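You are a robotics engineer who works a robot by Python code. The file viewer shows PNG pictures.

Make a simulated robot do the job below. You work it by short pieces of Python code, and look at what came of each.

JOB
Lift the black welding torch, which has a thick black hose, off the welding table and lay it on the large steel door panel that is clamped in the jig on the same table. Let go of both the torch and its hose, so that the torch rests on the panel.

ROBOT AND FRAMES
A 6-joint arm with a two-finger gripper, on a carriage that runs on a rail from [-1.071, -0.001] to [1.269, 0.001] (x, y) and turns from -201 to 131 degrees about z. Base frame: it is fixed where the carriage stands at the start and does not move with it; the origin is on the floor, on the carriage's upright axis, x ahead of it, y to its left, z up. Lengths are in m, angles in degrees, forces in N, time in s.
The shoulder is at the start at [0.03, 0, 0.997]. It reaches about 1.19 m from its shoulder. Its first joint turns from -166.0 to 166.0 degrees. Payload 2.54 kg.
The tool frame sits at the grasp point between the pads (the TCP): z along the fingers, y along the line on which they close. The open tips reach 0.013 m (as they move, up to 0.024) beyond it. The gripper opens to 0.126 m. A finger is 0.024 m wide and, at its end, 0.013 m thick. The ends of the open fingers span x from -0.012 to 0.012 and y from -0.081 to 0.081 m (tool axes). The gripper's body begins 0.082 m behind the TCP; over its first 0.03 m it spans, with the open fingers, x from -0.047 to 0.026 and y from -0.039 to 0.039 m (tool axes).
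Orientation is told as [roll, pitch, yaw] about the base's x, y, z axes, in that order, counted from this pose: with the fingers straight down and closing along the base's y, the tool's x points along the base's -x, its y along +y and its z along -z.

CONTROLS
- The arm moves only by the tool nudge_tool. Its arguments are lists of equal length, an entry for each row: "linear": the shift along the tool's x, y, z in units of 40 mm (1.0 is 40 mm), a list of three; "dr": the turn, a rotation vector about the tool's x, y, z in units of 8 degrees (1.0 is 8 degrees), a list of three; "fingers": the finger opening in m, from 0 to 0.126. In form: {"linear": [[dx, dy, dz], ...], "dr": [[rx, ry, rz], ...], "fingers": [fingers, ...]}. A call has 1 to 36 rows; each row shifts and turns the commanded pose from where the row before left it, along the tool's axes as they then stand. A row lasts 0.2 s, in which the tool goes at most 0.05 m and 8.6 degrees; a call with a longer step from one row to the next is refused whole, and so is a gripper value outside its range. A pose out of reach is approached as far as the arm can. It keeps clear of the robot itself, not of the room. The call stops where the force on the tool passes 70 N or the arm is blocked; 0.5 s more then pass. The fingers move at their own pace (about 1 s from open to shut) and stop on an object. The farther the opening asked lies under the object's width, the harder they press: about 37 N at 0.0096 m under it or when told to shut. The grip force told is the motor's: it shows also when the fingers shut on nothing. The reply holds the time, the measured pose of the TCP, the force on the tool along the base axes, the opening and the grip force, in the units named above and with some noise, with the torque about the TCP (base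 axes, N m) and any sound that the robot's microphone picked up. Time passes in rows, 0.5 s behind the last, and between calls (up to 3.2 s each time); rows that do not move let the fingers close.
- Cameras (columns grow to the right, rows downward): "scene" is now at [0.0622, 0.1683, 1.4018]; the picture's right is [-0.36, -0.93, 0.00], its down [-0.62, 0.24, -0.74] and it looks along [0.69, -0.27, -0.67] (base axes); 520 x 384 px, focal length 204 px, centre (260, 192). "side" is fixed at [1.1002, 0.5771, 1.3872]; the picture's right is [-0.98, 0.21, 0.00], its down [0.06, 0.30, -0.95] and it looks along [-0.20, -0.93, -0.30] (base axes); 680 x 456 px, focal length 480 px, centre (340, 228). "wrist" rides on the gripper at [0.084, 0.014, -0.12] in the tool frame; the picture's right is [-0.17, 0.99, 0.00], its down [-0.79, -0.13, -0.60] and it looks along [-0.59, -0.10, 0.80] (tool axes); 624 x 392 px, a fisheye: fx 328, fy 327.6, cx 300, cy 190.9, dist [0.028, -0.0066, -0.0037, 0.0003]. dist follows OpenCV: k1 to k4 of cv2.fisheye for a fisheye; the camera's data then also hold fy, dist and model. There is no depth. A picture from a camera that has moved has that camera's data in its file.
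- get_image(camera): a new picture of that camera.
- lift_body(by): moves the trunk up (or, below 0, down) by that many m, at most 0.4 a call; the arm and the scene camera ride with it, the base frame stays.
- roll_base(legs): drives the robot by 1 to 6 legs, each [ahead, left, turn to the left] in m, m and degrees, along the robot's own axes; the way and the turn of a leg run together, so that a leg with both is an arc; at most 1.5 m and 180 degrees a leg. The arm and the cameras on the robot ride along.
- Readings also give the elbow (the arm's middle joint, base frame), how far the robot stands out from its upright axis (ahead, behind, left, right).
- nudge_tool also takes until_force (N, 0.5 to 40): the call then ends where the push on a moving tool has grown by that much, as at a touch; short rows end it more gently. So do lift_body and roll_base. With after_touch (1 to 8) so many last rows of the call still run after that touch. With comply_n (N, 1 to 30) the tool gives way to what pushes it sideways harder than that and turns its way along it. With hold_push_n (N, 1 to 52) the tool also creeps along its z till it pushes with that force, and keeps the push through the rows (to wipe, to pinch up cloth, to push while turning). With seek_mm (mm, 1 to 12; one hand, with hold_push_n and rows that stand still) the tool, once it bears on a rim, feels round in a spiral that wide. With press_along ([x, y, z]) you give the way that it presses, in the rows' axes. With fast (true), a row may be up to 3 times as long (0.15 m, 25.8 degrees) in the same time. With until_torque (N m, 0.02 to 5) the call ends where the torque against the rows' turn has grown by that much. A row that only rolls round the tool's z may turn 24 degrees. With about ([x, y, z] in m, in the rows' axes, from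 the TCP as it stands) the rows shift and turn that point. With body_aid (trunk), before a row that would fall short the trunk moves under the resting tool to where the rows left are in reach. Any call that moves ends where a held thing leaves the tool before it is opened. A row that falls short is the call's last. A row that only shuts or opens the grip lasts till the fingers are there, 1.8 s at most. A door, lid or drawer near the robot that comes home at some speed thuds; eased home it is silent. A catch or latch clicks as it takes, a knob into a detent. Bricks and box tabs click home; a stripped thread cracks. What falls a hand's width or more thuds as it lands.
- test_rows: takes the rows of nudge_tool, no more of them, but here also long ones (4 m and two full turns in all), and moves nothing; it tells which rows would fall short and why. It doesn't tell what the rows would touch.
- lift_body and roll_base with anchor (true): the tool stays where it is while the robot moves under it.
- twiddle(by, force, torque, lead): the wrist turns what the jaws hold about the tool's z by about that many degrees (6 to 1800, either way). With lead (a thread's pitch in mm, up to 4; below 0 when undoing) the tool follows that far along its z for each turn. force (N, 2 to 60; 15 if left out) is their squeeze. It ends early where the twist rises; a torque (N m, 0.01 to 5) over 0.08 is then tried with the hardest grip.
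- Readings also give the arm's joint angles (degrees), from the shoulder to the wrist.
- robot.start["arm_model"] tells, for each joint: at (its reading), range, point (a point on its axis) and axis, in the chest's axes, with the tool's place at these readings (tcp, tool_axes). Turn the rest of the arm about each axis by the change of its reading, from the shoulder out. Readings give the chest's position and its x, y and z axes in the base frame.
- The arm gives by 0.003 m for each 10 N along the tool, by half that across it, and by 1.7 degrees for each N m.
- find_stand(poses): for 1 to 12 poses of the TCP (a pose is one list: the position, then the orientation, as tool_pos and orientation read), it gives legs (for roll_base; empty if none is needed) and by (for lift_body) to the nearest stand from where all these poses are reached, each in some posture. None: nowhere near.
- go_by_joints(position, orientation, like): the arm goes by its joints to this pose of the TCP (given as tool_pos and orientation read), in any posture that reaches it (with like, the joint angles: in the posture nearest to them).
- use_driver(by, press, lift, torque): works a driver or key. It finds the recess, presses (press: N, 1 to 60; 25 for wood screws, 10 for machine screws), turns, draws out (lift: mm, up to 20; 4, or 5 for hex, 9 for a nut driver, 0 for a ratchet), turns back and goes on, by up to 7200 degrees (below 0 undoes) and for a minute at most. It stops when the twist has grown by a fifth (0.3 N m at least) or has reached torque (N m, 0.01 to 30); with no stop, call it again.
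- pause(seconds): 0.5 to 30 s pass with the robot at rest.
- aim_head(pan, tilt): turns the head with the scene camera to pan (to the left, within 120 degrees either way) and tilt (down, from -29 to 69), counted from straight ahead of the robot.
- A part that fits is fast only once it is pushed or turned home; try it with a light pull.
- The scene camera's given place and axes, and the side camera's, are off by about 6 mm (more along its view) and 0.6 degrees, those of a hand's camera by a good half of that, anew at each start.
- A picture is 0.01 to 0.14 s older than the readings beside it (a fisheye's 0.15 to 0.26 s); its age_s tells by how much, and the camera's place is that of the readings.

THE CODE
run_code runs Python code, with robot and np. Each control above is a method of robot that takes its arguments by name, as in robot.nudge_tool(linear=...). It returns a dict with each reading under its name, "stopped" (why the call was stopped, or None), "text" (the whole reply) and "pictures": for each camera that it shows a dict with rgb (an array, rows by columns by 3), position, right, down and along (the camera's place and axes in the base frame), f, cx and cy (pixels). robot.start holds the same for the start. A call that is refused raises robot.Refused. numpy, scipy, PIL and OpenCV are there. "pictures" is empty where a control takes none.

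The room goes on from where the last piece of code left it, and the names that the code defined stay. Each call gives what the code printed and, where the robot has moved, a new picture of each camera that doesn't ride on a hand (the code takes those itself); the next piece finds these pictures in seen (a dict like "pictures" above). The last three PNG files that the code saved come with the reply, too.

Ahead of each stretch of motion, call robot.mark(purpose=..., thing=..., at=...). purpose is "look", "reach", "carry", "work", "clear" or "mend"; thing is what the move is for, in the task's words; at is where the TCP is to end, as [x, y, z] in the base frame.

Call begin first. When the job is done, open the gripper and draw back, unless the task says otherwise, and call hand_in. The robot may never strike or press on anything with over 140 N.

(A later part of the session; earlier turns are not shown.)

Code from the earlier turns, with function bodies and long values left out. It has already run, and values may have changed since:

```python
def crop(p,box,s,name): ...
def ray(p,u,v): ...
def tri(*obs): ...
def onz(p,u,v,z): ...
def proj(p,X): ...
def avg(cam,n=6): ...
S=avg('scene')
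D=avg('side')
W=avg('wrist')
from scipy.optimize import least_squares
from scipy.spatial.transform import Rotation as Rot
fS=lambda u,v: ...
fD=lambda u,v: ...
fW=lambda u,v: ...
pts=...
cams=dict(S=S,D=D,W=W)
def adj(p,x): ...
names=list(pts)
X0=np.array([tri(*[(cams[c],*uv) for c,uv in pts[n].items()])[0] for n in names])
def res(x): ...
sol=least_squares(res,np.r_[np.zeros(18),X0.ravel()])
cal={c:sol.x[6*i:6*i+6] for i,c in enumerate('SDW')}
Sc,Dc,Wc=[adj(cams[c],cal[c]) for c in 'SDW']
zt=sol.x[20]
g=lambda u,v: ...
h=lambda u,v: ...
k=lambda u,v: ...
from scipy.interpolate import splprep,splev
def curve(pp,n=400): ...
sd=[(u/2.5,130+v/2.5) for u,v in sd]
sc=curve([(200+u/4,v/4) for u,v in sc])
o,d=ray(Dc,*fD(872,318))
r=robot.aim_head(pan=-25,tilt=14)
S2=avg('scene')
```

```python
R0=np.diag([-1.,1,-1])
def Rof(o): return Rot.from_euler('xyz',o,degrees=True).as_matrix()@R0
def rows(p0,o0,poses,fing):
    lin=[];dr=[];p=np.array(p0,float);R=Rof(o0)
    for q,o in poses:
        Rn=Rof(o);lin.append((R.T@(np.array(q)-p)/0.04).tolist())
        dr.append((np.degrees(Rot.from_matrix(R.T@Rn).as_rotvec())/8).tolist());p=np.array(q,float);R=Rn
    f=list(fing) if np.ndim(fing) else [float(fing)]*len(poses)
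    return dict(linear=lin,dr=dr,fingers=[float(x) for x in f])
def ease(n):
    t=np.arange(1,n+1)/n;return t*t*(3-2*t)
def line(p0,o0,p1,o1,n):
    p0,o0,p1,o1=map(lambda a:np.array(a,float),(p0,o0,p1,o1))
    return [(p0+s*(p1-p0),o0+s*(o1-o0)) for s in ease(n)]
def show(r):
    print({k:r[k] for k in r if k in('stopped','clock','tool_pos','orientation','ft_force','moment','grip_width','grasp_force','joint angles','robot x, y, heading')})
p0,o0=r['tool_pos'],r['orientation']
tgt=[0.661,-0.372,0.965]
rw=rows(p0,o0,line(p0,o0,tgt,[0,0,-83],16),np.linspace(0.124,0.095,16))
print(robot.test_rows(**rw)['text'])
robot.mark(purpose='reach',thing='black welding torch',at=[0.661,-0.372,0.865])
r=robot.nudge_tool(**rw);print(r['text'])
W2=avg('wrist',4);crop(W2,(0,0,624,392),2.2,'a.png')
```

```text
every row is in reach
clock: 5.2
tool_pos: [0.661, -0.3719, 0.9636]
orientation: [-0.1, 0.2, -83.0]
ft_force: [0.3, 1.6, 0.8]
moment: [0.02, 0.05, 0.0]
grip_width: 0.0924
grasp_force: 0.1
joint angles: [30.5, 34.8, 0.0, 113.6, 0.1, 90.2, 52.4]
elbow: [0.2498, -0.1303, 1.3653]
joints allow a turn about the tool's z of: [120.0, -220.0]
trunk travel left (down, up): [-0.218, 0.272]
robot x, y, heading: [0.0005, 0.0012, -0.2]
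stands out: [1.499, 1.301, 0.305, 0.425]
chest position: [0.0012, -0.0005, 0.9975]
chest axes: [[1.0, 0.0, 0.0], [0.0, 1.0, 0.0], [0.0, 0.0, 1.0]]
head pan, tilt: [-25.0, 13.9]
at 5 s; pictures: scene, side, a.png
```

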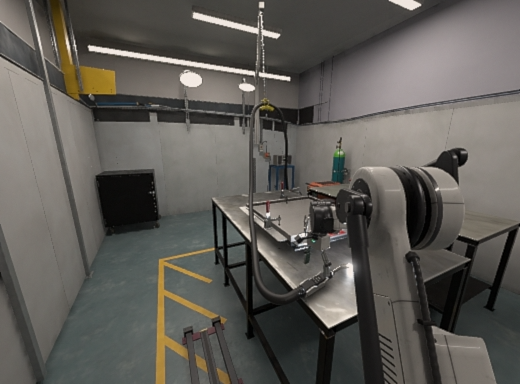

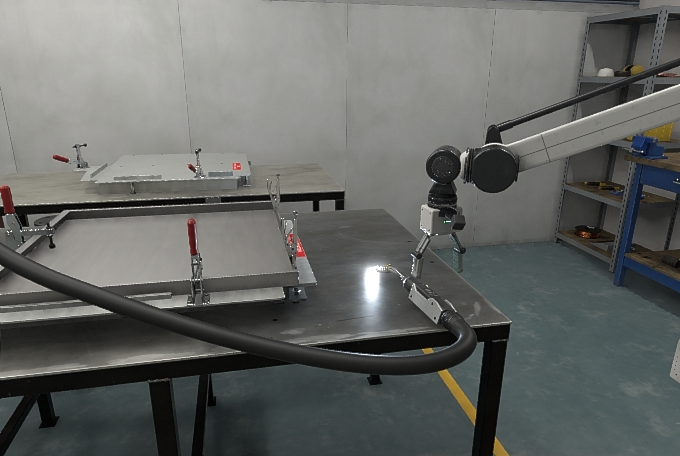

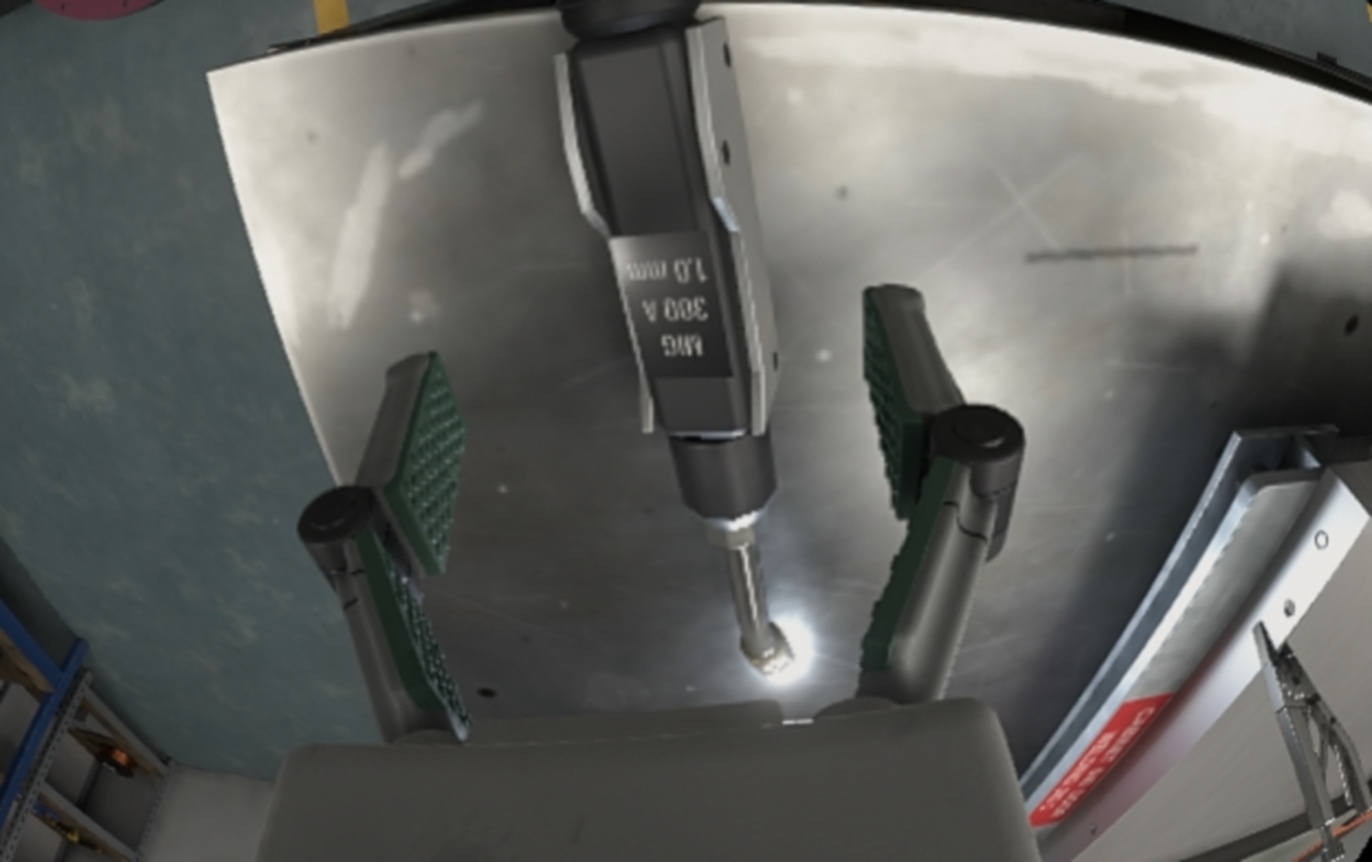

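```python
m=lambda u,v:(u/2.2-.27,v/2.2-.27)
print('corner',tri((W2,*m(208,73)),(W,197.5,114)),tri((W2,*m(208,73)),(Dc,510.8,322.8),(Sc,332.5,204.5)))
print('hole1',tri((W2,*m(487,692)),(W,26.5,180)),tri((W2,*m(487,692)),(Dc,*g(577,136))))
print('hole3',tri((W2,*m(1351,324)),(Dc,*fD(749,959))))
print('screw rear',tri((W2,*m(727,55)),(Dc,*g(599,584))))
print('screw mid',tri((W2,*m(726,152)),(Dc,*g(579,469))))
print('screw front',tri((W2,*m(776,360)),(Dc,*g(409,408))))
print('rear bottom',tri((W2,*m(722,18)),(Dc,*g(613,634))))
print('+x rear top',tri((W2,*m(693,29)),(Dc,*g(657,527))))
print('-x rear top',tri((W2,*m(561,55)),(Dc,*g(772,533))))
print('+x front top',tri((W2,*m(758,433)),(Dc,*g(432,308))))
print('brass',tri((W2,*m(765,645)),(Dc,*g(222,180))))
for n,uv in dict(lf=(648,431),rf=(758,433),lh=(585,207),rh=(719,200),ll=(611,238),lr=(703,232),ll2=(648,378),lr2=(733,376)).items():print(n,onz(W2,*m(*uv),0.89))
D2=avg('side');crop(D2,(370,190,510,350),6,'a.png')
print(proj(Dc,r['tool_pos']))
```

```text
corner (array([ 0.4987, -0.3021,  0.8417]), [0.0013, 0.0013]) (array([ 0.4968, -0.3046,  0.8344]), [0.0032, 0.0034, 0.0009])
hole1 (array([ 0.5355, -0.6757,  0.8428]), [0.0015, 0.0015]) (array([ 0.5329, -0.69  ,  0.8343]), [0.0028, 0.0028])
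hole3 (array([ 1.0343, -0.4247,  0.8336]), [0.002, 0.002])
screw rear (array([ 0.6822, -0.3192,  0.8581]), [0.0017, 0.0017])
screw mid (array([ 0.6797, -0.3441,  0.8813]), [0.0016, 0.0016])
screw front (array([ 0.6995, -0.4271,  0.8622]), [0.0019, 0.0019])
rear bottom (array([ 0.6818, -0.3086,  0.8481]), [0.0017, 0.0017])
+x rear top (array([ 0.6713, -0.3086,  0.8805]), [0.0015, 0.0015])
-x rear top (array([ 0.6338, -0.3146,  0.8719]), [0.001, 0.001])
+x front top (array([ 0.6898, -0.4385,  0.8899]), [0.0014, 0.0014])
brass (array([ 0.7044, -0.5998,  0.8652]), [0.0038, 0.0038])
lf [ 0.6515 -0.4347  0.89  ]
rf [ 0.6887 -0.4372  0.89  ]
lh [ 0.6381 -0.3552  0.89  ]
rh [ 0.6756 -0.3548  0.89  ]
ll [ 0.6446 -0.3651  0.89  ]
lr [ 0.6709 -0.3644  0.89  ]
ll2 [ 0.6527 -0.4135  0.89  ]
lr2 [ 0.6799 -0.4138  0.89  ]
[438.32495235 265.37910424]
at 5 s; pictures: a.png
```

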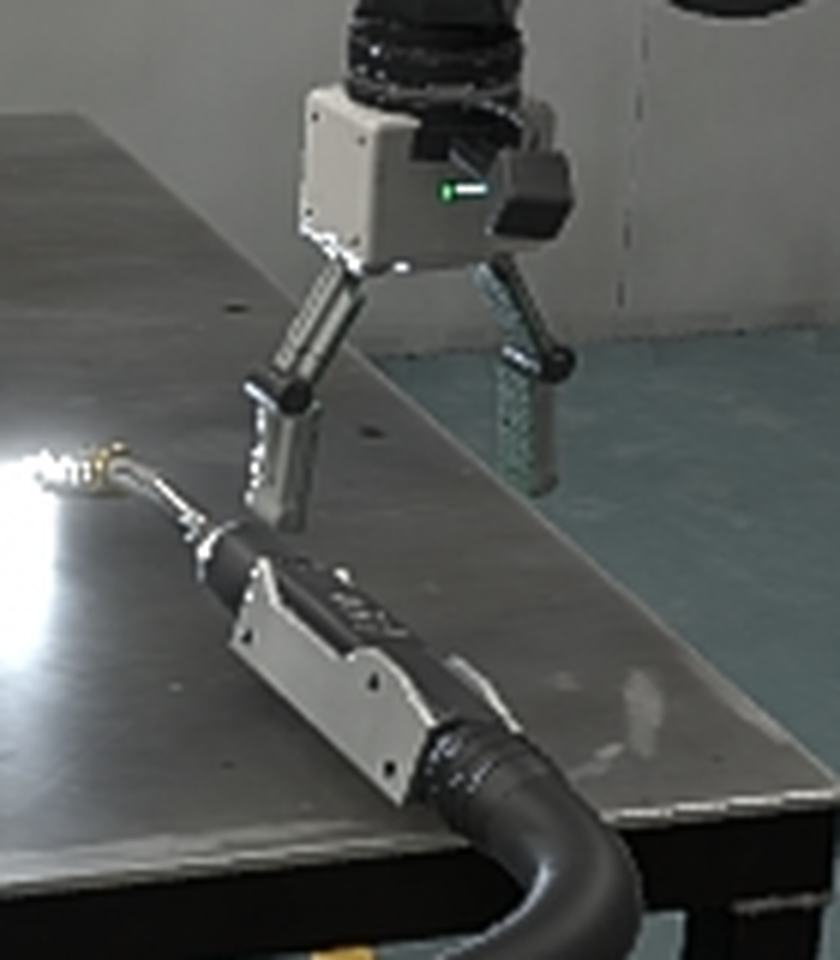

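```python
p0,o0=r['tool_pos'],r['orientation']
G=[0.663,-0.362,0.871];Go=[10,0,-80.7]
ps=line(p0,o0,G,Go,8)
robot.mark(purpose='reach',thing='black welding torch',at=G)
r=robot.nudge_tool(**rows(p0,o0,ps,np.linspace(0.09,0.074,8)));show(r)
W3=robot.get_image(camera='wrist')['pictures']['wrist'];crop(W3,(0,0,624,392),1.6,'a.png')
if r['stopped'] is None and np.linalg.norm(r['ft_force'])<5:
    r=robot.nudge_tool(linear=[[0,0,0]],dr=[[0,0,0]],fingers=[0.0]);print(r['text'])
W4=robot.get_image(camera='wrist')['pictures']['wrist'];crop(W4,(0,0,624,392),1.6,'b.png')
D2=avg('side',3);crop(D2,(370,210,510,370),6,'c.png')
```

```text
{'stopped': None, 'clock': 7.3, 'tool_pos': [0.6645, -0.3631, 0.8716], 'orientation': [10.1, -0.3, -80.6], 'ft_force': [0.4, -0.8, -0.1], 'moment': [0.0, 0.01, 0.02], 'grip_width': 0.0724, 'grasp_force': 0.0, 'joint angles': [31.9, 37.1, 0.0, 127.3, 6.6, 82.3, 48.3], 'robot x, y, heading': [0.0005, 0.0012, -0.2]}
clock: 8.6
tool_pos: [0.6654, -0.3616, 0.8714]
orientation: [10.3, -0.2, -80.7]
ft_force: [7.9, -0.9, 0.4]
mean force: [5.3, -0.41, 0.67]
moment: [0.06, -0.22, -0.02]
grip_width: 0.0431
grasp_force: 36.3
joint angles: [31.8, 37.2, 0.0, 127.2, 6.7, 82.1, 48.4]
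elbow: [0.2608, -0.1426, 1.3523]
joints allow a turn about the tool's z of: [120.0, -220.0]
trunk travel left (down, up): [-0.218, 0.272]
robot x, y, heading: [0.0005, 0.0012, -0.2]
stands out: [1.499, 1.301, 0.305, 0.422]
chest position: [0.0015, -0.0005, 0.9974]
chest axes: [[1.0, 0.0, -0.0003], [0.0, 1.0, 0.0], [0.0003, 0.0, 1.0]]
head pan, tilt: [-25.0, 13.9]
at 9 s; pictures: scene, side, a.png, b.png, c.png
```

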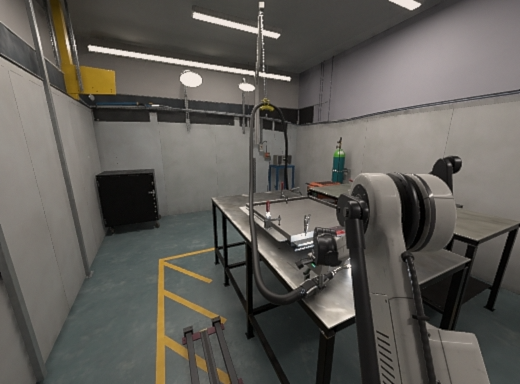

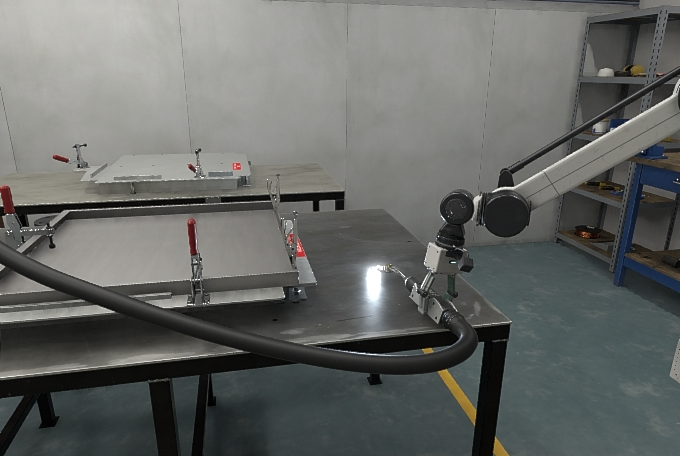

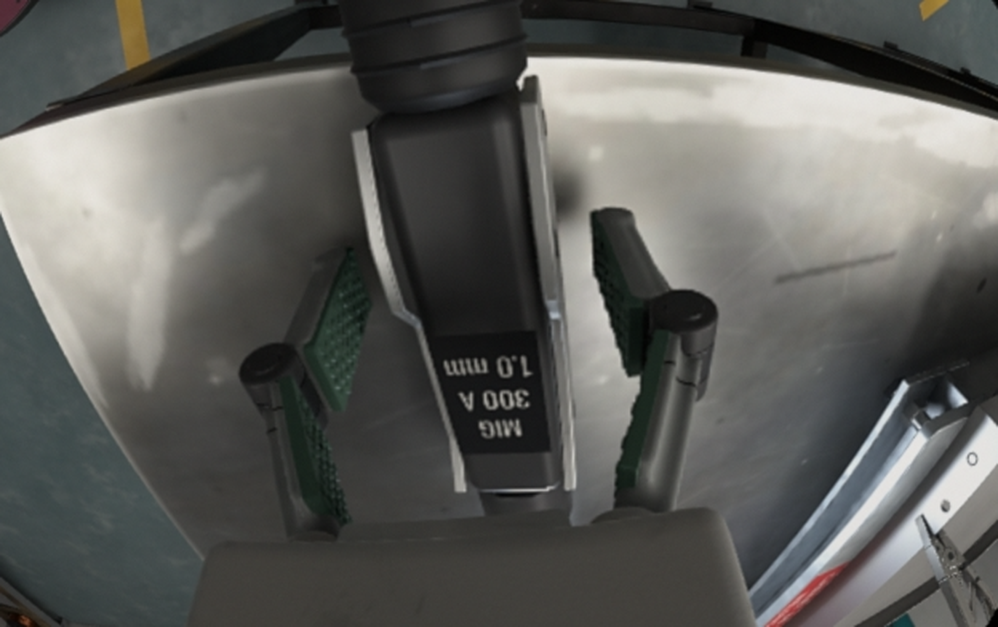

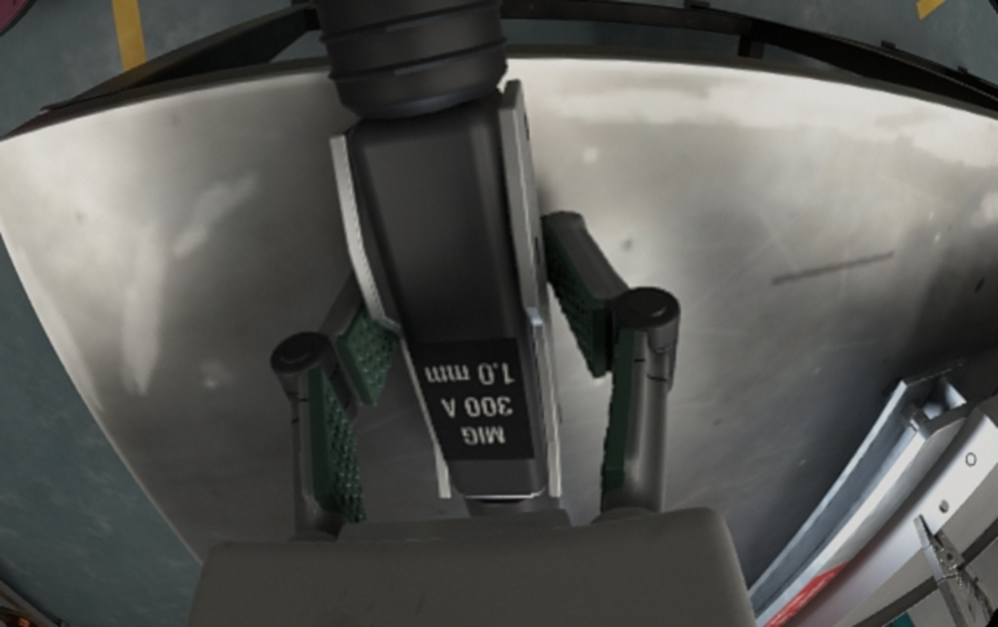

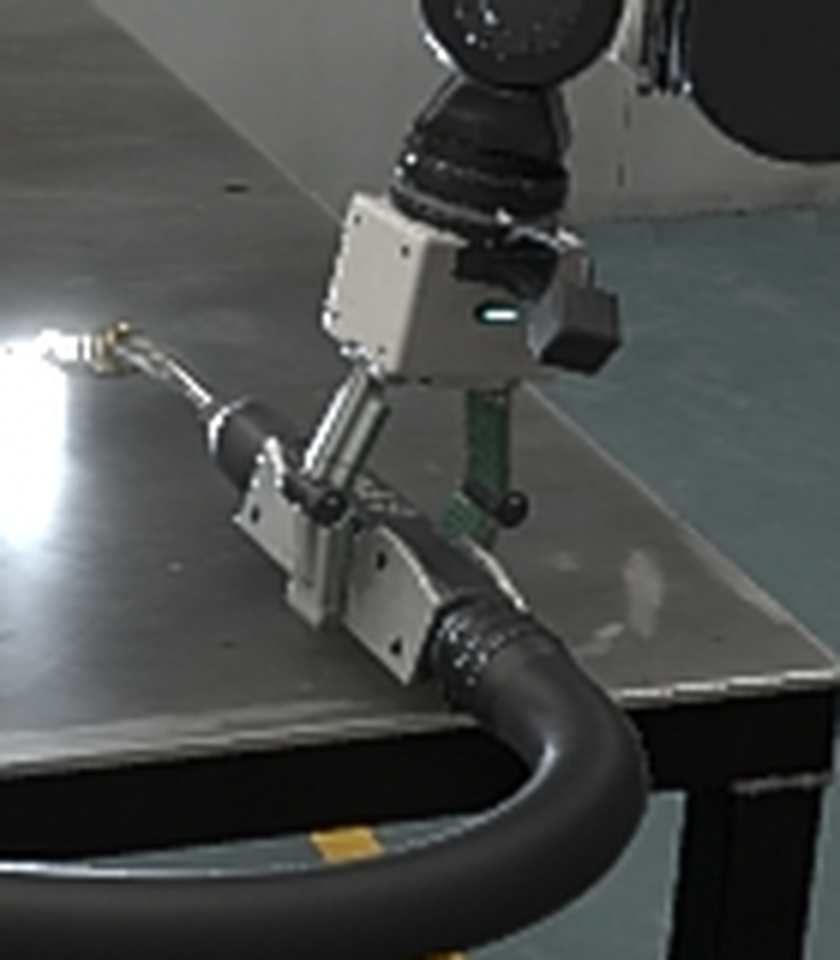

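```python
p0,o0=G,Go
L1=[0.675,-0.365,1.03];L1o=[5,0,-80.7]
ps=line(p0,o0,L1,L1o,10)
robot.mark(purpose='carry',thing='black welding torch',at=L1)
r=robot.nudge_tool(**rows(p0,o0,ps,0.0));print(r['text'])
W5=robot.get_image(camera='wrist')['pictures']['wrist'];crop(W5,(0,0,624,392),1.6,'b.png')
D2=avg('side',2);crop(D2,(340,120,520,340),5,'c.png')
```

```text
clock: 11.1
tool_pos: [0.6757, -0.3645, 1.0306]
orientation: [4.4, 0.1, -79.9]
ft_force: [-1.5, 0.4, -18.6]
moment: [-0.03, 0.42, 0.33]
grip_width: 0.0427
grasp_force: 36.8
joint angles: [30.4, 31.0, 0.0, 106.1, 2.9, 86.6, 49.4]
elbow: [0.2278, -0.1157, 1.3816]
joints allow a turn about the tool's z of: [120.0, -220.0]
trunk travel left (down, up): [-0.218, 0.272]
robot x, y, heading: [0.0005, 0.0012, -0.2]
stands out: [1.499, 1.301, 0.304, 0.421]
chest position: [0.0001, 0.0006, 0.9972]
chest axes: [[1.0, 0.0, -0.0008], [0.0, 1.0, 0.0004], [0.0008, -0.0004, 1.0]]
head pan, tilt: [-25.0, 13.9]
at 11 s; pictures: scene, side, b.png, c.png
```

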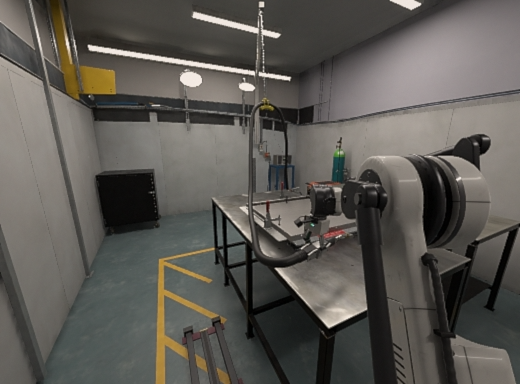

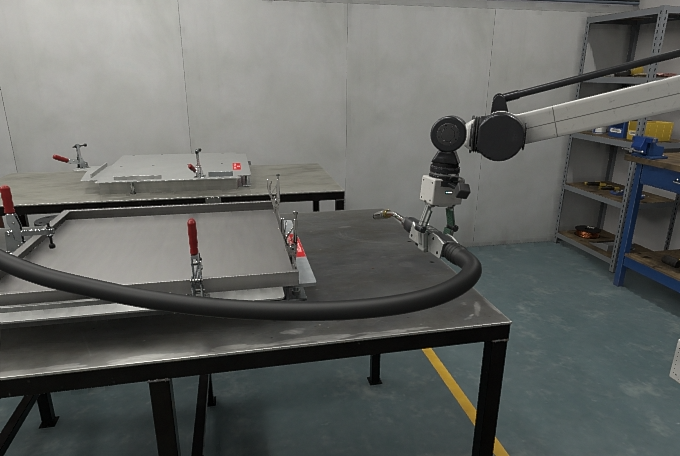

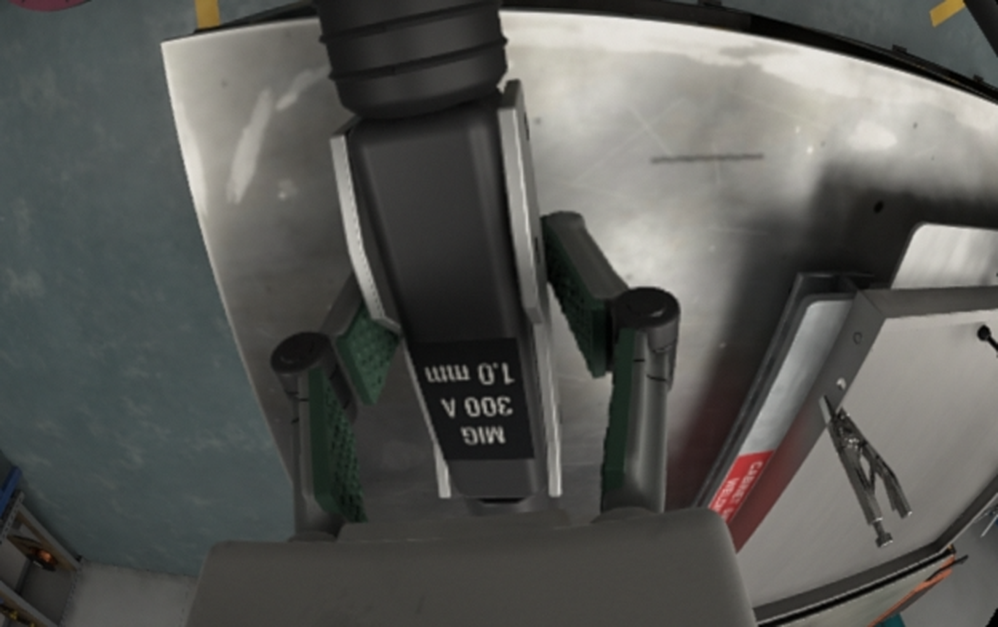

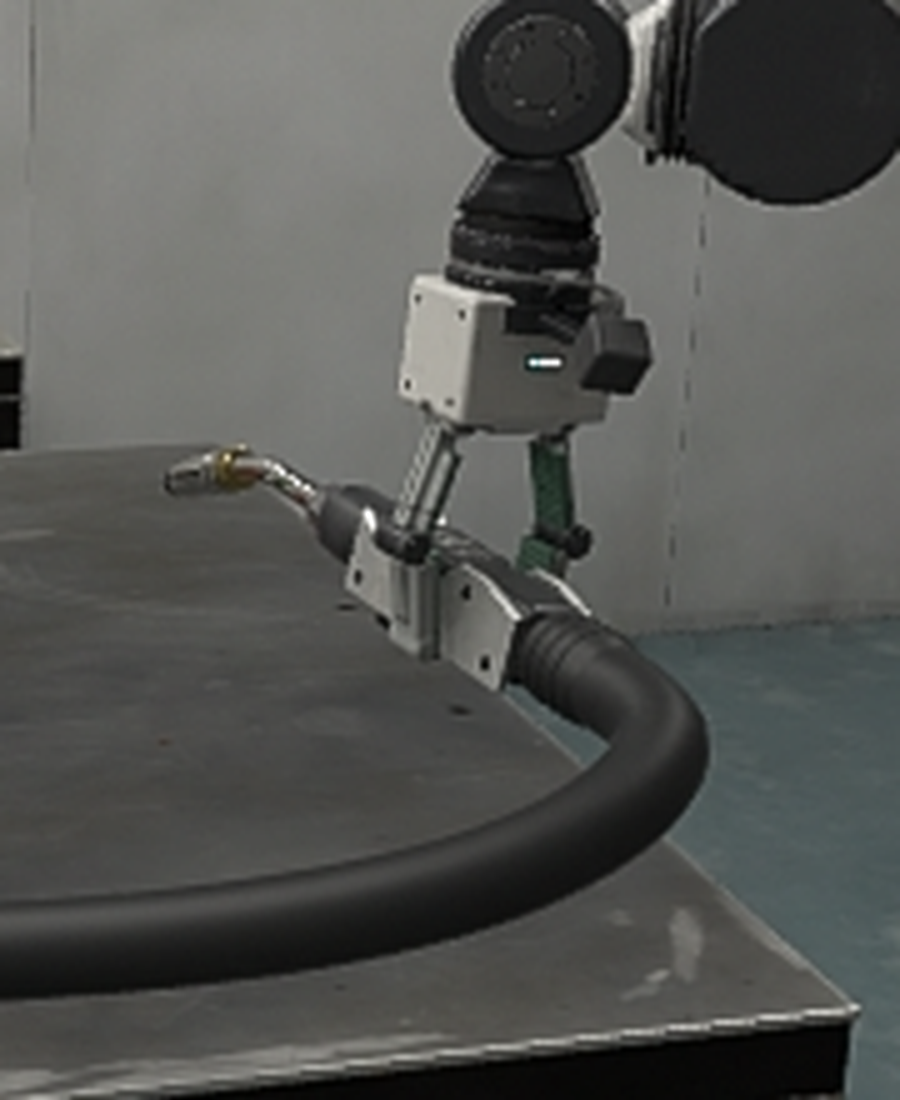

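```python
S3=avg('scene');D3=avg('side',3)
crop(S3,(200,80,360,290),5.5,'a.png');crop(S2,(200,80,360,320),5,'b.png');crop(D3,(0,180,520,360),2.6,'c.png')
for P_ in ([1.15,-0.80,0.94,0,0,-90],[1.25,-0.80,0.94,0,0,-110],[1.33,-0.76,0.94,0,0,-110]):
    hi=list(P_);hi[2]=1.25
    print(P_,robot.find_stand(poses=[P_,hi])['text'])
```

```text
[1.15, -0.8, 0.94, 0, 0, -90] legs: [[1.0494, 0.0007, 0.0]]
by: 0.2
[1.25, -0.8, 0.94, 0, 0, -110] legs: [[1.1244, 0.0007, 0.0]]
by: 0.2
[1.33, -0.76, 0.94, 0, 0, -110] legs: [[1.1994, 0.0008, 0.0]]
by: 0.2
at 11 s; pictures: scene, side, a.png, b.png, c.png
```

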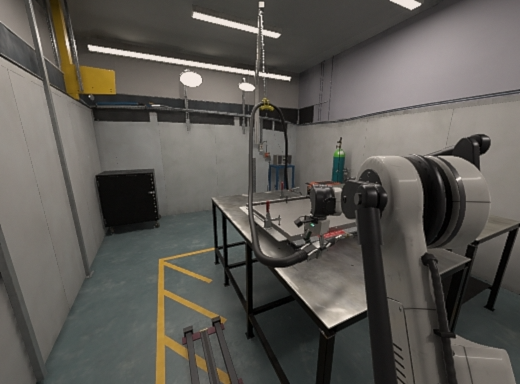

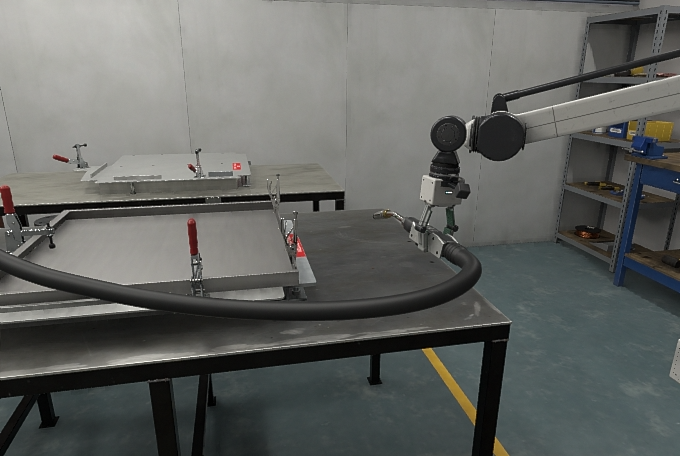

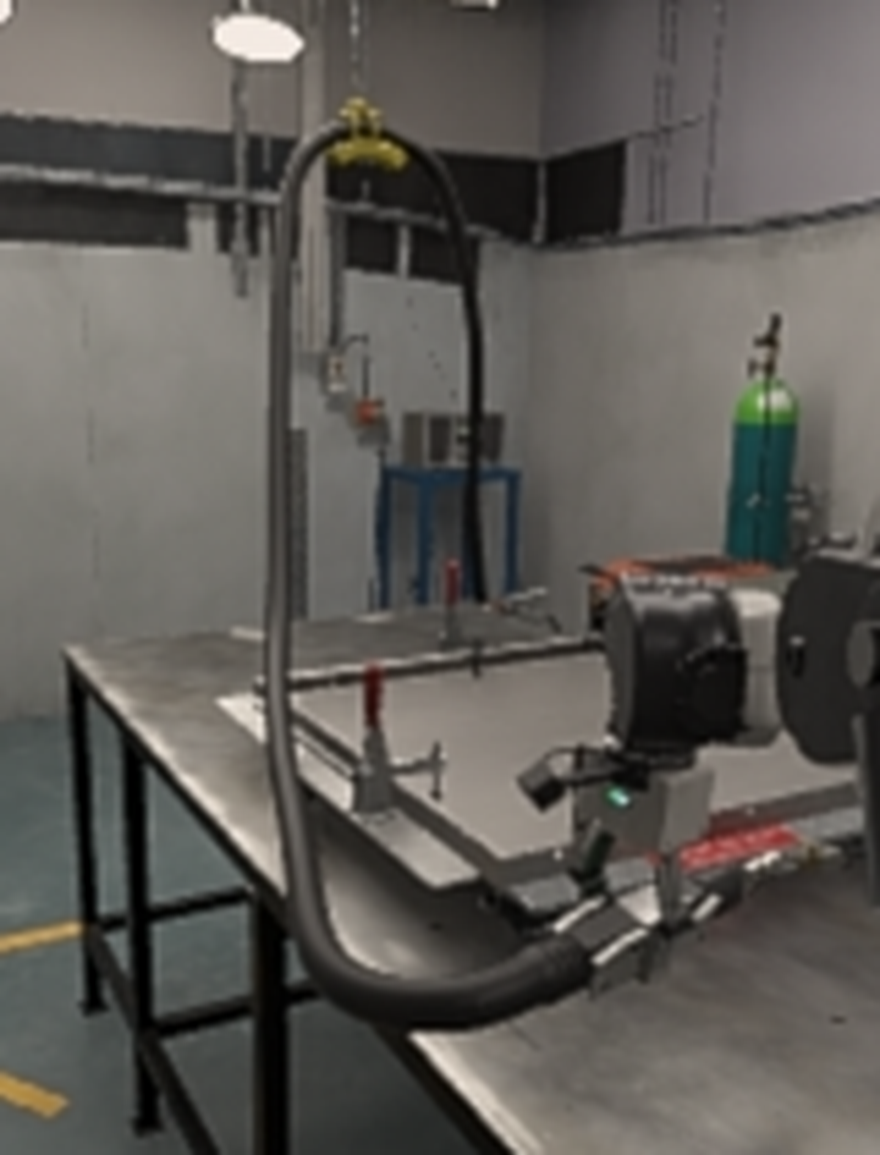

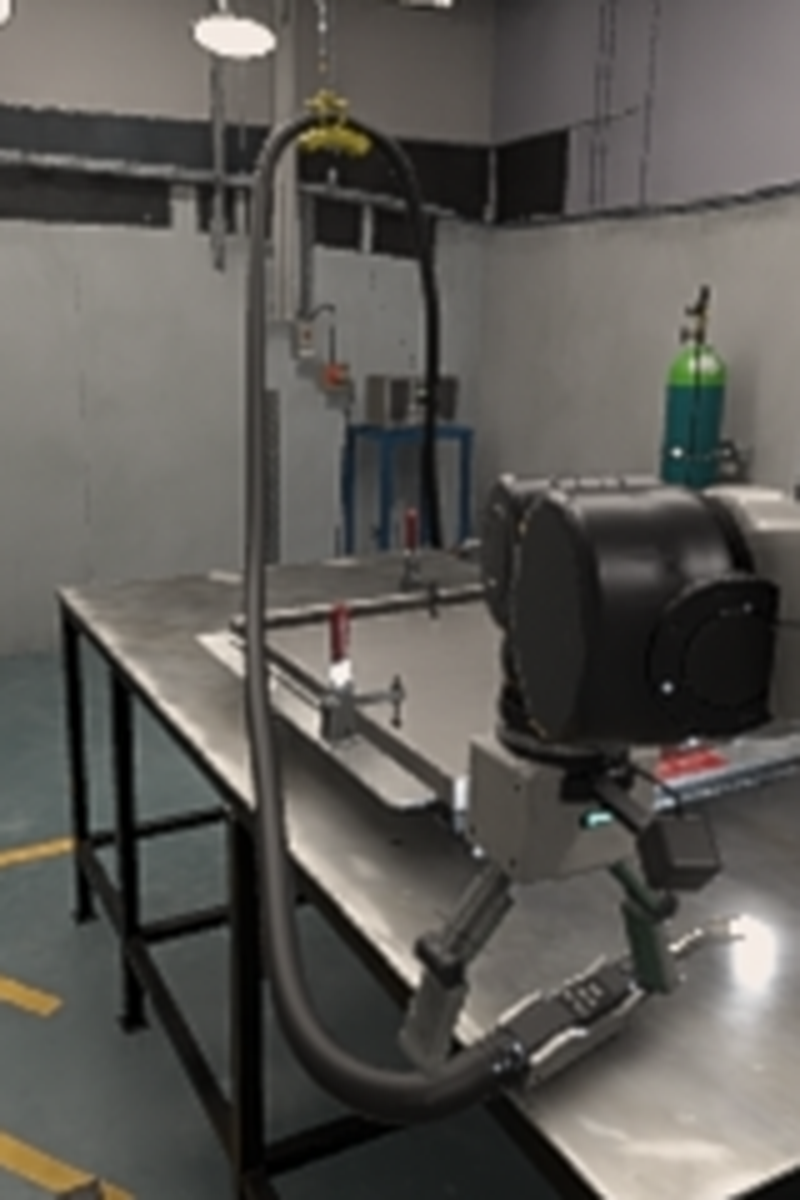

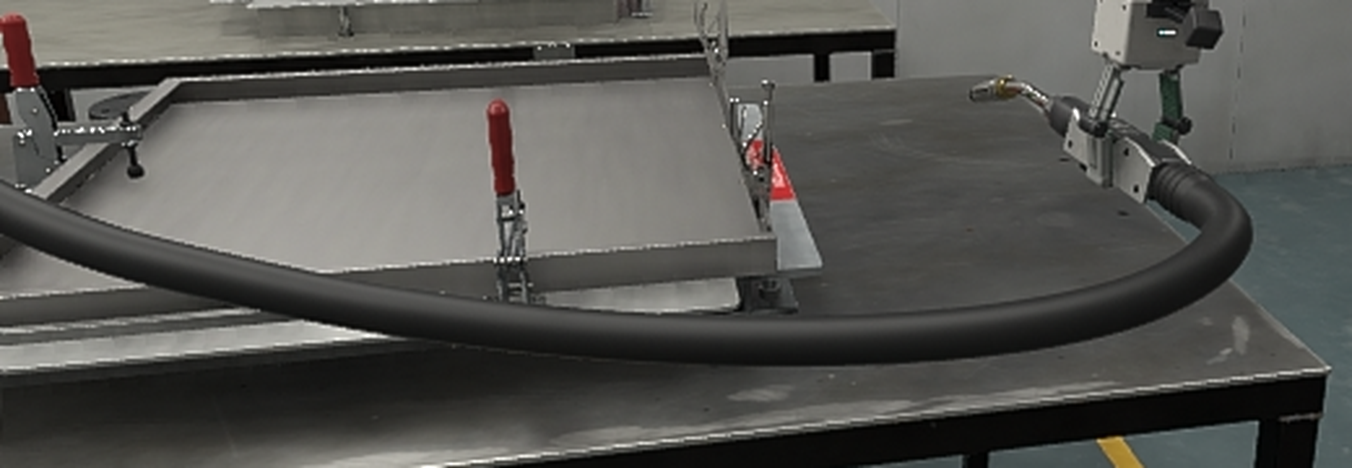

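```python
def adjrel(p,p_ref,x):
    # carry a camera-fixed correction over to a new camera pose
    B0=np.array([p_ref[k] for k in('right','down','along')]).T;B=np.array([p[k] for k in('right','down','along')]).T
    return adj(p,np.r_[B@B0.T@x[:3],B@B0.T@x[3:]])
S3c=adjrel(S3,S,cal['S'])
print(proj(S3c,[1.2,-0.423,1.093]),(200+373/5.5,80+665/5.5))
def hose3(sd,sc,Sx):
    sc=curve(sc)
    for uv in sd:
        r_=[tri((Dc,*uv),(Sx,*s)) for s in sc];e=np.array([x[1][0] for x in r_])
        idx=[i for i in range(len(e)) if e[i]<0.008 and e[i]==e[max(0,i-12):i+12].min()]
        print(np.round(uv),[(i,r_[i][0].round(3).tolist()) for i in idx[:3]])
sd=[(u/2.6,180+v/2.6) for u,v in [(1170,180),(1205,203),(1225,240),(1190,280),(1100,312),(1000,330),(900,338),(800,340),(700,338),(600,333),(500,324),(400,311),(300,294),(200,272),(100,245),(0,206)]]
sc=[(200+u/5.5,80+v/5.5) for u,v in [(580,958),(520,985),(450,1003),(390,1000),(340,978),(310,930),(298,860),(286,790),(278,700),(278,600),(279,450),(281,300),(292,190),(320,142),(355,126)]]
hose3(sd,sc,S3c)
# thickness of hose at some rows
for v in (125,135,145,155):print(v,S3['rgb'][v,245:258].mean(1).round())
for uv in sc[-6:]:
    o,d=ray(S3c,*uv);print([(o+d*(x-o[0])/d[0]).round(2).tolist() for x in(1.7,1.9,2.1,2.3)])
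print('far corner',onz(S3c,200+66/5.5,80+650/5.5,.834))
```

```text
[267.5632673  199.87403574] (267.8181818181818, 200.9090909090909)
[450. 249.] [(0, [0.661, -0.318, 1.022]), (133, [0.751, -0.135, 1.097])]
[463. 258.] [(18, [0.653, -0.271, 1.02]), (120, [0.728, -0.128, 1.081])]
[471. 272.] [(45, [0.662, -0.216, 1.012]), (103, [0.71, -0.129, 1.053])]
[458. 288.] [(70, [0.705, -0.184, 0.998]), (71, [0.706, -0.182, 0.998]), (86, [0.719, -0.156, 1.011])]
[423. 300.] [(62, [0.753, -0.23, 0.954]), (92, [0.777, -0.174, 0.984])]
[385. 307.] [(44, [0.806, -0.311, 0.903]), (103, [0.846, -0.191, 0.968]), (104, [0.846, -0.19, 0.969])]
[346. 310.] [(27, [0.87, -0.404, 0.854]), (115, [0.915, -0.212, 0.958])]
[308. 311.] [(10, [0.945, -0.514, 0.804]), (125, [0.984, -0.238, 0.95])]
[269. 310.] [(0, [1.035, -0.622, 0.752]), (136, [1.056, -0.264, 0.946])]
[231. 308.] [(146, [1.128, -0.29, 0.944]), (147, [1.128, -0.289, 0.946])]
[192. 305.] [(157, [1.202, -0.314, 0.947])]
[154. 300.] [(167, [1.277, -0.341, 0.952])]
[115. 293.] [(177, [1.353, -0.369, 0.96])]
[ 77. 285.] [(187, [1.431, -0.399, 0.972])]
[ 38. 274.] [(197, [1.509, -0.431, 0.988])]
[  0. 259.] [(209, [1.587, -0.463, 1.016])]
125 [ 57.  40.  90. 110.  62.  73.  74.  64.  40.  93. 134. 109. 126.]
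135 [127. 122. 128. 130.  72.  63.  66.  59. 109. 105. 118. 102. 118.]
145 [132. 132. 134. 124.  65.  67.  62.  60.  97.  91.  91.  87.  87.]
155 [126. 126. 128. 104.  57.  69.  57.  72. 125. 123. 118. 117. 119.]
[[1.7, -0.51, 1.05], [1.9, -0.59, 1.0], [2.1, -0.67, 0.95], [2.3, -0.76, 0.9]]
[[1.7, -0.51, 1.29], [1.9, -0.6, 1.27], [2.1, -0.68, 1.25], [2.3, -0.76, 1.23]]
[[1.7, -0.52, 1.51], [1.9, -0.6, 1.52], [2.1, -0.69, 1.53], [2.3, -0.77, 1.54]]
[[1.7, -0.54, 1.67], [1.9, -0.62, 1.7], [2.1, -0.71, 1.73], [2.3, -0.8, 1.75]]
[[1.7, -0.58, 1.74], [1.9, -0.68, 1.78], [2.1, -0.77, 1.81], [2.3, -0.86, 1.85]]
[[1.7, -0.64, 1.77], [1.9, -0.74, 1.81], [2.1, -0.84, 1.84], [2.3, -0.94, 1.88]]
far corner [ 2.3327 -0.2966  0.834 ]
at 11 s; pictures: none, as the robot has not moved
```

```python
H0=np.array([[0.657,-0.312,0.862],[0.649,-0.256,0.863],[0.658,-0.208,0.86],[0.70,-0.176,0.852],[0.751,-0.170,0.846],[0.813,-0.181,0.843],[0.888,-0.204,0.842],[1.038,-0.259,0.857],[1.192,-0.314,0.89],[1.348,-0.372,0.935],[1.508,-0.436,0.986],[1.588,-0.468,1.023],[1.74,-0.53,1.19],[1.83,-0.57,1.5],[1.87,-0.61,1.695],[1.92,-0.69,1.785],[1.97,-0.775,1.82]])[::-1]
N=28
t,u=splprep(H0.T,s=1e-5);dense=np.array(splev(np.linspace(0,1,2000),t)).T
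sl=np.r_[0,np.cumsum(np.linalg.norm(np.diff(dense,axis=0),axis=1))]
X0h=np.array([np.interp(np.linspace(0,sl[-1],N+1),sl,dense[:,i]) for i in range(3)]).T
seg=np.diff(X0h,axis=0);ds=sl[-1]/N;print('len',sl[-1])
RG=Rof([12,0,-80.7]);PG=np.array([0.667,-0.362,0.871]);rel=RG.T@(X0h[-1]-PG)
def sk(v):return np.array([[0,-v[2],v[1]],[v[2],0,-v[0]],[-v[1],v[0],0]])
def fk(Q):
    R=np.eye(3);X=[X0h[0]];Rs=[]
    for i in range(N):
        R=R@Q[i];Rs.append(R);X.append(X[-1]+R@seg[i])
    return np.array(X),np.array(Rs)
def ground(x,y):
    if 0.94<x<1.70 and -1.16<y<-0.42:
        return 0.90 if (1.02<x<1.62 and -1.08<y<-0.50) else 0.94
    return 0.834 if (0.5<x<2.33 and -1.32<y<-0.29) else 0
class Rod:
    def __init__(s,EI,w,F0):
        s.k=EI/ds;s.w=w;s.Q=np.array([np.eye(3)]*N);s.anch={}
        F=np.zeros((N+1,3));F[:,2]=-w*ds;F[-1]+=F0
        s.pre=np.array([-np.cross(X0h[i+1:]-X0h[i],F[i+1:]).sum(0) for i in range(N)])
    def go(s,p,o,it=25):
        Rt=Rof(o);pe=np.array(p)+Rt@rel;Re=Rt@RG.T
        for _ in range(it):
            X,Rs=fk(s.Q);F=np.zeros((N+1,3));F[:,2]=-s.w*ds
            A=np.eye(3*N)*(s.k+4.)
            def J(j):
                M=np.zeros((3,3*N))
                for i in range(j):M[:,3*i:3*i+3]=-sk(X[j]-X[i])@Rs[i]
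                return M
            Fe=3000*(pe-X[-1]);F[-1]+=Fe;Je=J(N);A+=3000*Je.T@Je
            Me=60*Rot.from_matrix(Re@Rs[-1].T).as_rotvec();Jr=np.hstack(list(Rs));A+=60*Jr.T@Jr
            for j in range(1,N):
                pen=ground(*X[j,:2])+0.019-X[j,2]
                if pen>0:
                    F[j,2]+=600*pen;Jj=J(j)[2:3];A+=600*Jj.T@Jj
            q=Rot.from_matrix(s.Q).as_rotvec()
            tau=np.array([Rs[i].T@(np.cross(X[i+1:]-X[i],F[i+1:]).sum(0)+Me) for i in range(N)])+s.pre-s.k*q
            dq=np.linalg.solve(A,tau.ravel()).reshape(N,3)
            s.Q=s.Q@Rot.from_rotvec(dq).as_matrix()
        s.X=X;return (-Fe).round(1),(-Me-np.cross(X[-1]-p,Fe)).round(2)
obs=np.array([[0.705,-0.184,0.998],[0.846,-0.191,0.968],[0.984,-0.238,0.95],[1.202,-0.314,0.947],[1.431,-0.399,0.972],[1.587,-0.463,1.016]])
for EI in(0.15,0.4,1.0):
  for w_ in(3,7):
    for fx in(0,-2):
        rod=Rod(EI,w_,np.array([fx,-0.37*fx,w_*0.8+0.7*fx]))
        for p,o in line(PG,[12,0,-80.7],[0.6757,-0.3645,1.0306],[4.4,0,-79.9],4):out=rod.go(p,o)
        Xr=rod.X[8:-2][::-1]
        print(EI,w_,fx,out,(np.interp(obs[:,0],Xr[:,0],Xr[:,2])-obs[:,2]).round(3))
```

```text
len 2.1330310560791865
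0.15 3 0 (array([ 0.1, -0.1, -2.1]), array([ 0.04, -0.15, -0.19])) [0.014 0.029 0.037 0.026 0.009 0.011]
0.15 3 -2 (array([ 1.7, -0.6, -1.4]), array([-0.09,  0.01, -0.06])) [ 0.004 -0.002 -0.003  0.003  0.009  0.009]
0.15 7 0 (array([ 2.4, -1.2, -3.1]), array([-0.62,  0.06, -0.4 ])) [-0.017 -0.044 -0.022  0.205  0.247  0.34 ]
0.15 7 -2 (array([  98.5,  -91.7, -182.8]), array([-10.78, -10.23,  -2.96])) [-0.04   0.005  0.033  0.02   0.019  0.038]
0.4 3 0 (array([-0.4,  0.1, -2.6]), array([-0.12,  0.07,  0.02])) [ 0.004 -0.001 -0.002  0.001  0.005  0.003]
0.4 3 -2 (array([ 1.5, -0.6, -1.6]), array([-0.09,  0.08, -0.02])) [ 0.004 -0.002 -0.003  0.002  0.007  0.005]
0.4 7 0 (array([-0.3, -0.1, -5.5]), array([-0.06, -0.16, -0.24])) [0.008 0.013 0.016 0.016 0.007 0.001]
0.4 7 -2 (array([ 1.4, -0.6, -4.8]), array([-0.25,  0.03, -0.06])) [ 0.003 -0.002 -0.003  0.001  0.006  0.004]
1.0 3 0 (array([-0.9,  0.3, -3. ]), array([-0.12,  0.2 ,  0.11])) [ 0.003 -0.002 -0.002  0.002  0.006  0.004]
1.0 3 -2 (array([ 1. , -0.4, -2. ]), array([-0.09,  0.22,  0.06])) [ 0.004 -0.002 -0.003  0.002  0.006  0.004]
1.0 7 0 (array([-0.9,  0.2, -6.2]), array([-0.28,  0.16,  0.06])) [ 0.003 -0.003 -0.003  0.001  0.005  0.003]
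1.0 7 -2 (array([ 0.9, -0.4, -5.2]), array([-0.26,  0.17,  0.03])) [ 0.003 -0.003 -0.003  0.001  0.005  0.004]
at 11 s; pictures: none, as the robot has not moved
```

```python
import copy
OB={'handle':([1.2,-0.423,0.9],[1.2,-0.423,1.093]),'arm':([1.21,-0.43,0.965],[1.21,-0.53,0.965]),'spindle':([1.21,-0.53,.9],[1.21,-0.53,1.0]),'plier':([.97,-.57,.94],[.962,-.59,1.044]),'far':([1.627,-.844,.97],[1.711,-.838,1.0]),'farh':([1.711,-.838,.9],[1.711,-.838,1.09])}
def clear(X):
    Xd=np.array([np.interp(np.linspace(0,N,200),np.arange(N+1),X[:,i]) for i in range(3)]).T;o={}
    for n,(a,b) in OB.items():
        L=np.linspace(a,b,12);o[n]=round(float(np.linalg.norm(Xd[:,None]-L,axis=2).min()),2)
    return o
for EI,w_ in((1.5,6),(0.6,4)):
    base=Rod(EI,w_,np.array([0,0,w_*0.8]))
    for p,o in line(PG,[12,0,-80.7],[0.6757,-0.3645,1.25],[4.4,0,-80],5):out=base.go(p,o,10)
    print('EI',EI,out,clear(base.X))
    for xy in([1.12,-0.76],[1.2,-0.8],[1.33,-0.72]):
        for yaw in(-55,-80,-105):
            rod=copy.deepcopy(base);mn=1
            for p,o in line([0.6757,-0.3645,1.25],[4.4,0,-80],xy+[1.25],[0,0,yaw],8):
                out1=rod.go(p,o,8);mn=min(mn,clear(rod.X)['handle'])
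            for p,o in line(xy+[1.25],[0,0,yaw],xy+[0.937],[0,0,yaw],5):out=rod.go(p,o,10)
            out=rod.go(p,o,20)
            print(xy,yaw,'hi',*out1,mn,'lo',*out,clear(rod.X),rod.X.max(0)[:2].round(2))
```

```text
EI 1.5 (array([-2.7,  0.8, -6.7]), array([-0.16,  1.16,  0.34])) {'handle': 0.1, 'arm': 0.14, 'spindle': 0.21, 'plier': 0.34, 'far': 0.36, 'farh': 0.33}
[1.12, -0.76] -55 hi [-7.7 -0.  -7.5] [-0.79  1.77  1.47] 0.01 lo [-7.6  0.6 10.8] [ 3.76 -0.69  2.18] {'handle': 0.07, 'arm': 0.03, 'spindle': 0.04, 'plier': 0.08, 'far': 0.45, 'farh': 0.46} [ 2.08 -0.36]
[1.12, -0.76] -80 hi [-8.9  0.8 -6.3] [-0.06  2.14  2.17] 0.02 lo [-8.2  1.3  7.9] [ 2.47 -1.43  2.84] {'handle': 0.12, 'arm': 0.05, 'spindle': 0.02, 'plier': 0.14, 'far': 0.32, 'farh': 0.32} [ 2.16 -0.48]
[1.12, -0.76] -105 hi [-9.2  1.6 -6.1] [0.58 2.33 2.4 ] 0.02 lo [-8.7  1.2  8.7] [ 1.06 -2.28  2.2 ] {'handle': 0.17, 'arm': 0.08, 'spindle': 0.07, 'plier': 0.19, 'far': 0.06, 'farh': 0.04} [ 2.19 -0.6 ]
[1.2, -0.8] -55 hi [-8.3 -0.3 -7.6] [-0.89  1.91  1.72] 0.01 lo [-7.9  0.5  6.8] [ 2.93 -0.72  2.53] {'handle': 0.13, 'arm': 0.05, 'spindle': 0.03, 'plier': 0.17, 'far': 0.42, 'farh': 0.44} [ 2.12 -0.34]
[1.2, -0.8] -80 hi [-9.3  0.5 -6.9] [-0.2   2.39  2.29] 0.01 lo [-8.5  0.9  8. ] [ 2.39 -1.48  2.88] {'handle': 0.18, 'arm': 0.09, 'spindle': 0.08, 'plier': 0.23, 'far': 0.27, 'farh': 0.27} [ 2.21 -0.49]
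[1.2, -0.8] -105 hi [-9.6  1.3 -7.5] [0.51 2.8  2.5 ] 0.02 lo [-8.9  1.   9.4] [ 1.2  -2.37  2.42] {'handle': 0.23, 'arm': 0.14, 'spindle': 0.13, 'plier': 0.28, 'far': 0.08, 'farh': 0.04} [ 2.24 -0.59]
[1.33, -0.72] -55 hi [-9.3 -0.  -8.6] [-1.04  2.15  1.76] 0.05 lo [-8.4  0.7 22.9] [6.16 0.54 2.29] {'handle': 0.13, 'arm': 0.06, 'spindle': 0.05, 'plier': 0.29, 'far': 0.37, 'farh': 0.44} [ 2.21 -0.33]
[1.33, -0.72] -80 hi [-9.9  0.9 -8.4] [-0.32  2.81  2.2 ] 0.06 lo [-8.9  1.5  9.1] [ 2.7  -1.6   2.84] {'handle': 0.17, 'arm': 0.12, 'spindle': 0.11, 'plier': 0.33, 'far': 0.34, 'farh': 0.33} [ 2.3  -0.49]
[1.33, -0.72] -105 hi [-10.6   1.9  -9.1] [0.49 3.28 2.4 ] 0.04 lo [-9.4  1.6 13. ] [ 1.77 -3.13  2.48] {'handle': 0.24, 'arm': 0.17, 'spindle': 0.16, 'plier': 0.38, 'far': 0.16, 'farh': 0.15} [ 2.33 -0.56]
EI 0.6 (array([-1.1,  0.3, -4. ]), array([-0.12,  0.46,  0.08])) {'handle': 0.1, 'arm': 0.13, 'spindle': 0.2, 'plier': 0.33, 'far': 0.36, 'farh': 0.33}
[1.12, -0.76] -55 hi [-3.5 -0.2 -4.2] [-0.37  0.72  0.6 ] 0.0 lo [-3.6  0.1  4.9] [ 1.85 -0.39  0.94] {'handle': 0.08, 'arm': 0.03, 'spindle': 0.03, 'plier': 0.09, 'far': 0.43, 'farh': 0.44} [ 2.08 -0.39]
[1.12, -0.76] -80 hi [-4.1  0.1 -3.5] [0.03 0.85 0.82] 0.01 lo [-3.9  0.3  3.6] [ 1.29 -0.75  1.18] {'handle': 0.13, 'arm': 0.05, 'spindle': 0.02, 'plier': 0.14, 'far': 0.3, 'farh': 0.3} [ 2.17 -0.48]
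[1.12, -0.76] -105 hi [-4.2  0.4 -3.1] [0.38 0.81 0.83] 0.01 lo [-4.1  0.4  3.6] [ 0.69 -1.23  1.01] {'handle': 0.18, 'arm': 0.08, 'spindle': 0.07, 'plier': 0.19, 'far': 0.07, 'farh': 0.05} [ 2.18 -0.58]
[1.2, -0.8] -55 hi [-3.8 -0.4 -4.2] [-0.39  0.78  0.7 ] 0.02 lo [-3.7 -0.1  2.9] [ 1.43 -0.38  1.09] {'handle': 0.13, 'arm': 0.05, 'spindle': 0.03, 'plier': 0.17, 'far': 0.4, 'farh': 0.42} [ 2.13 -0.37]
[1.2, -0.8] -80 hi [-4.3 -0.1 -3.6] [-0.01  0.96  0.85] 0.01 lo [-4.1  0.1  3.4] [ 1.22 -0.78  1.2 ] {'handle': 0.18, 'arm': 0.09, 'spindle': 0.08, 'plier': 0.23, 'far': 0.25, 'farh': 0.25} [ 2.21 -0.48]
[1.2, -0.8] -105 hi [-4.3  0.2 -3.6] [0.39 1.01 0.83] 0.01 lo [-4.3  0.2  3.5] [ 0.62 -1.25  1.04] {'handle': 0.23, 'arm': 0.14, 'spindle': 0.13, 'plier': 0.28, 'far': 0.06, 'farh': 0.04} [ 2.23 -0.57]
[1.33, -0.72] -55 hi [-3.8 -1.3 -6. ] [-0.66  0.92  0.69] 0.05 lo [-4.1  0.1 12.6] [3.44 0.18 1.07] {'handle': 0.13, 'arm': 0.06, 'spindle': 0.05, 'plier': 0.29, 'far': 0.37, 'farh': 0.44} [ 2.22 -0.33]
[1.33, -0.72] -80 hi [-4.  -0.4 -4.1] [-0.04  1.11  0.79] 0.05 lo [-4.4  0.3  3.4] [ 1.22 -0.92  1.22] {'handle': 0.18, 'arm': 0.12, 'spindle': 0.12, 'plier': 0.34, 'far': 0.32, 'farh': 0.31} [ 2.3  -0.47]
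[1.33, -0.72] -105 hi [-4.9  0.3 -4.4] [0.36 1.27 0.76] 0.04 lo [-4.7  0.4  5.7] [ 0.93 -1.71  1.01] {'handle': 0.24, 'arm': 0.17, 'spindle': 0.17, 'plier': 0.38, 'far': 0.14, 'farh': 0.13} [ 2.32 -0.56]
at 11 s; pictures: none, as the robot has not moved
```

```python
robot.mark(purpose='carry',thing='black welding torch',at=[0.676,-0.365,1.21])
r=robot.lift_body(by=0.18);print(r['text'])
W6=robot.get_image(camera='wrist')['pictures']['wrist'];crop(W6,(0,0,624,392),1.6,'b.png')
```

```text
clock: 14.2
tool_pos: [0.6755, -0.3646, 1.2103]
orientation: [4.0, 0.0, -80.2]
ft_force: [-1.0, 0.5, -20.2]
moment: [0.01, 1.11, 0.55]
grip_width: 0.0433
grasp_force: 36.0
joint angles: [30.3, 31.1, 0.0, 105.9, 2.6, 86.9, 49.9]
elbow: [0.2295, -0.1175, 1.555]
trunk travel left (down, up): [-0.398, 0.092]
robot x, y, heading: [0.0005, 0.0012, -0.2]
stands out: [1.499, 1.301, 0.304, 0.419]
chest position: [0.0015, -0.0012, 1.1753]
chest axes: [[1.0, 0.0, -0.0009], [0.0, 1.0, 0.0005], [0.0009, -0.0005, 1.0]]
head pan, tilt: [-25.0, 13.9]
at 14 s; pictures: scene, side, b.png
```

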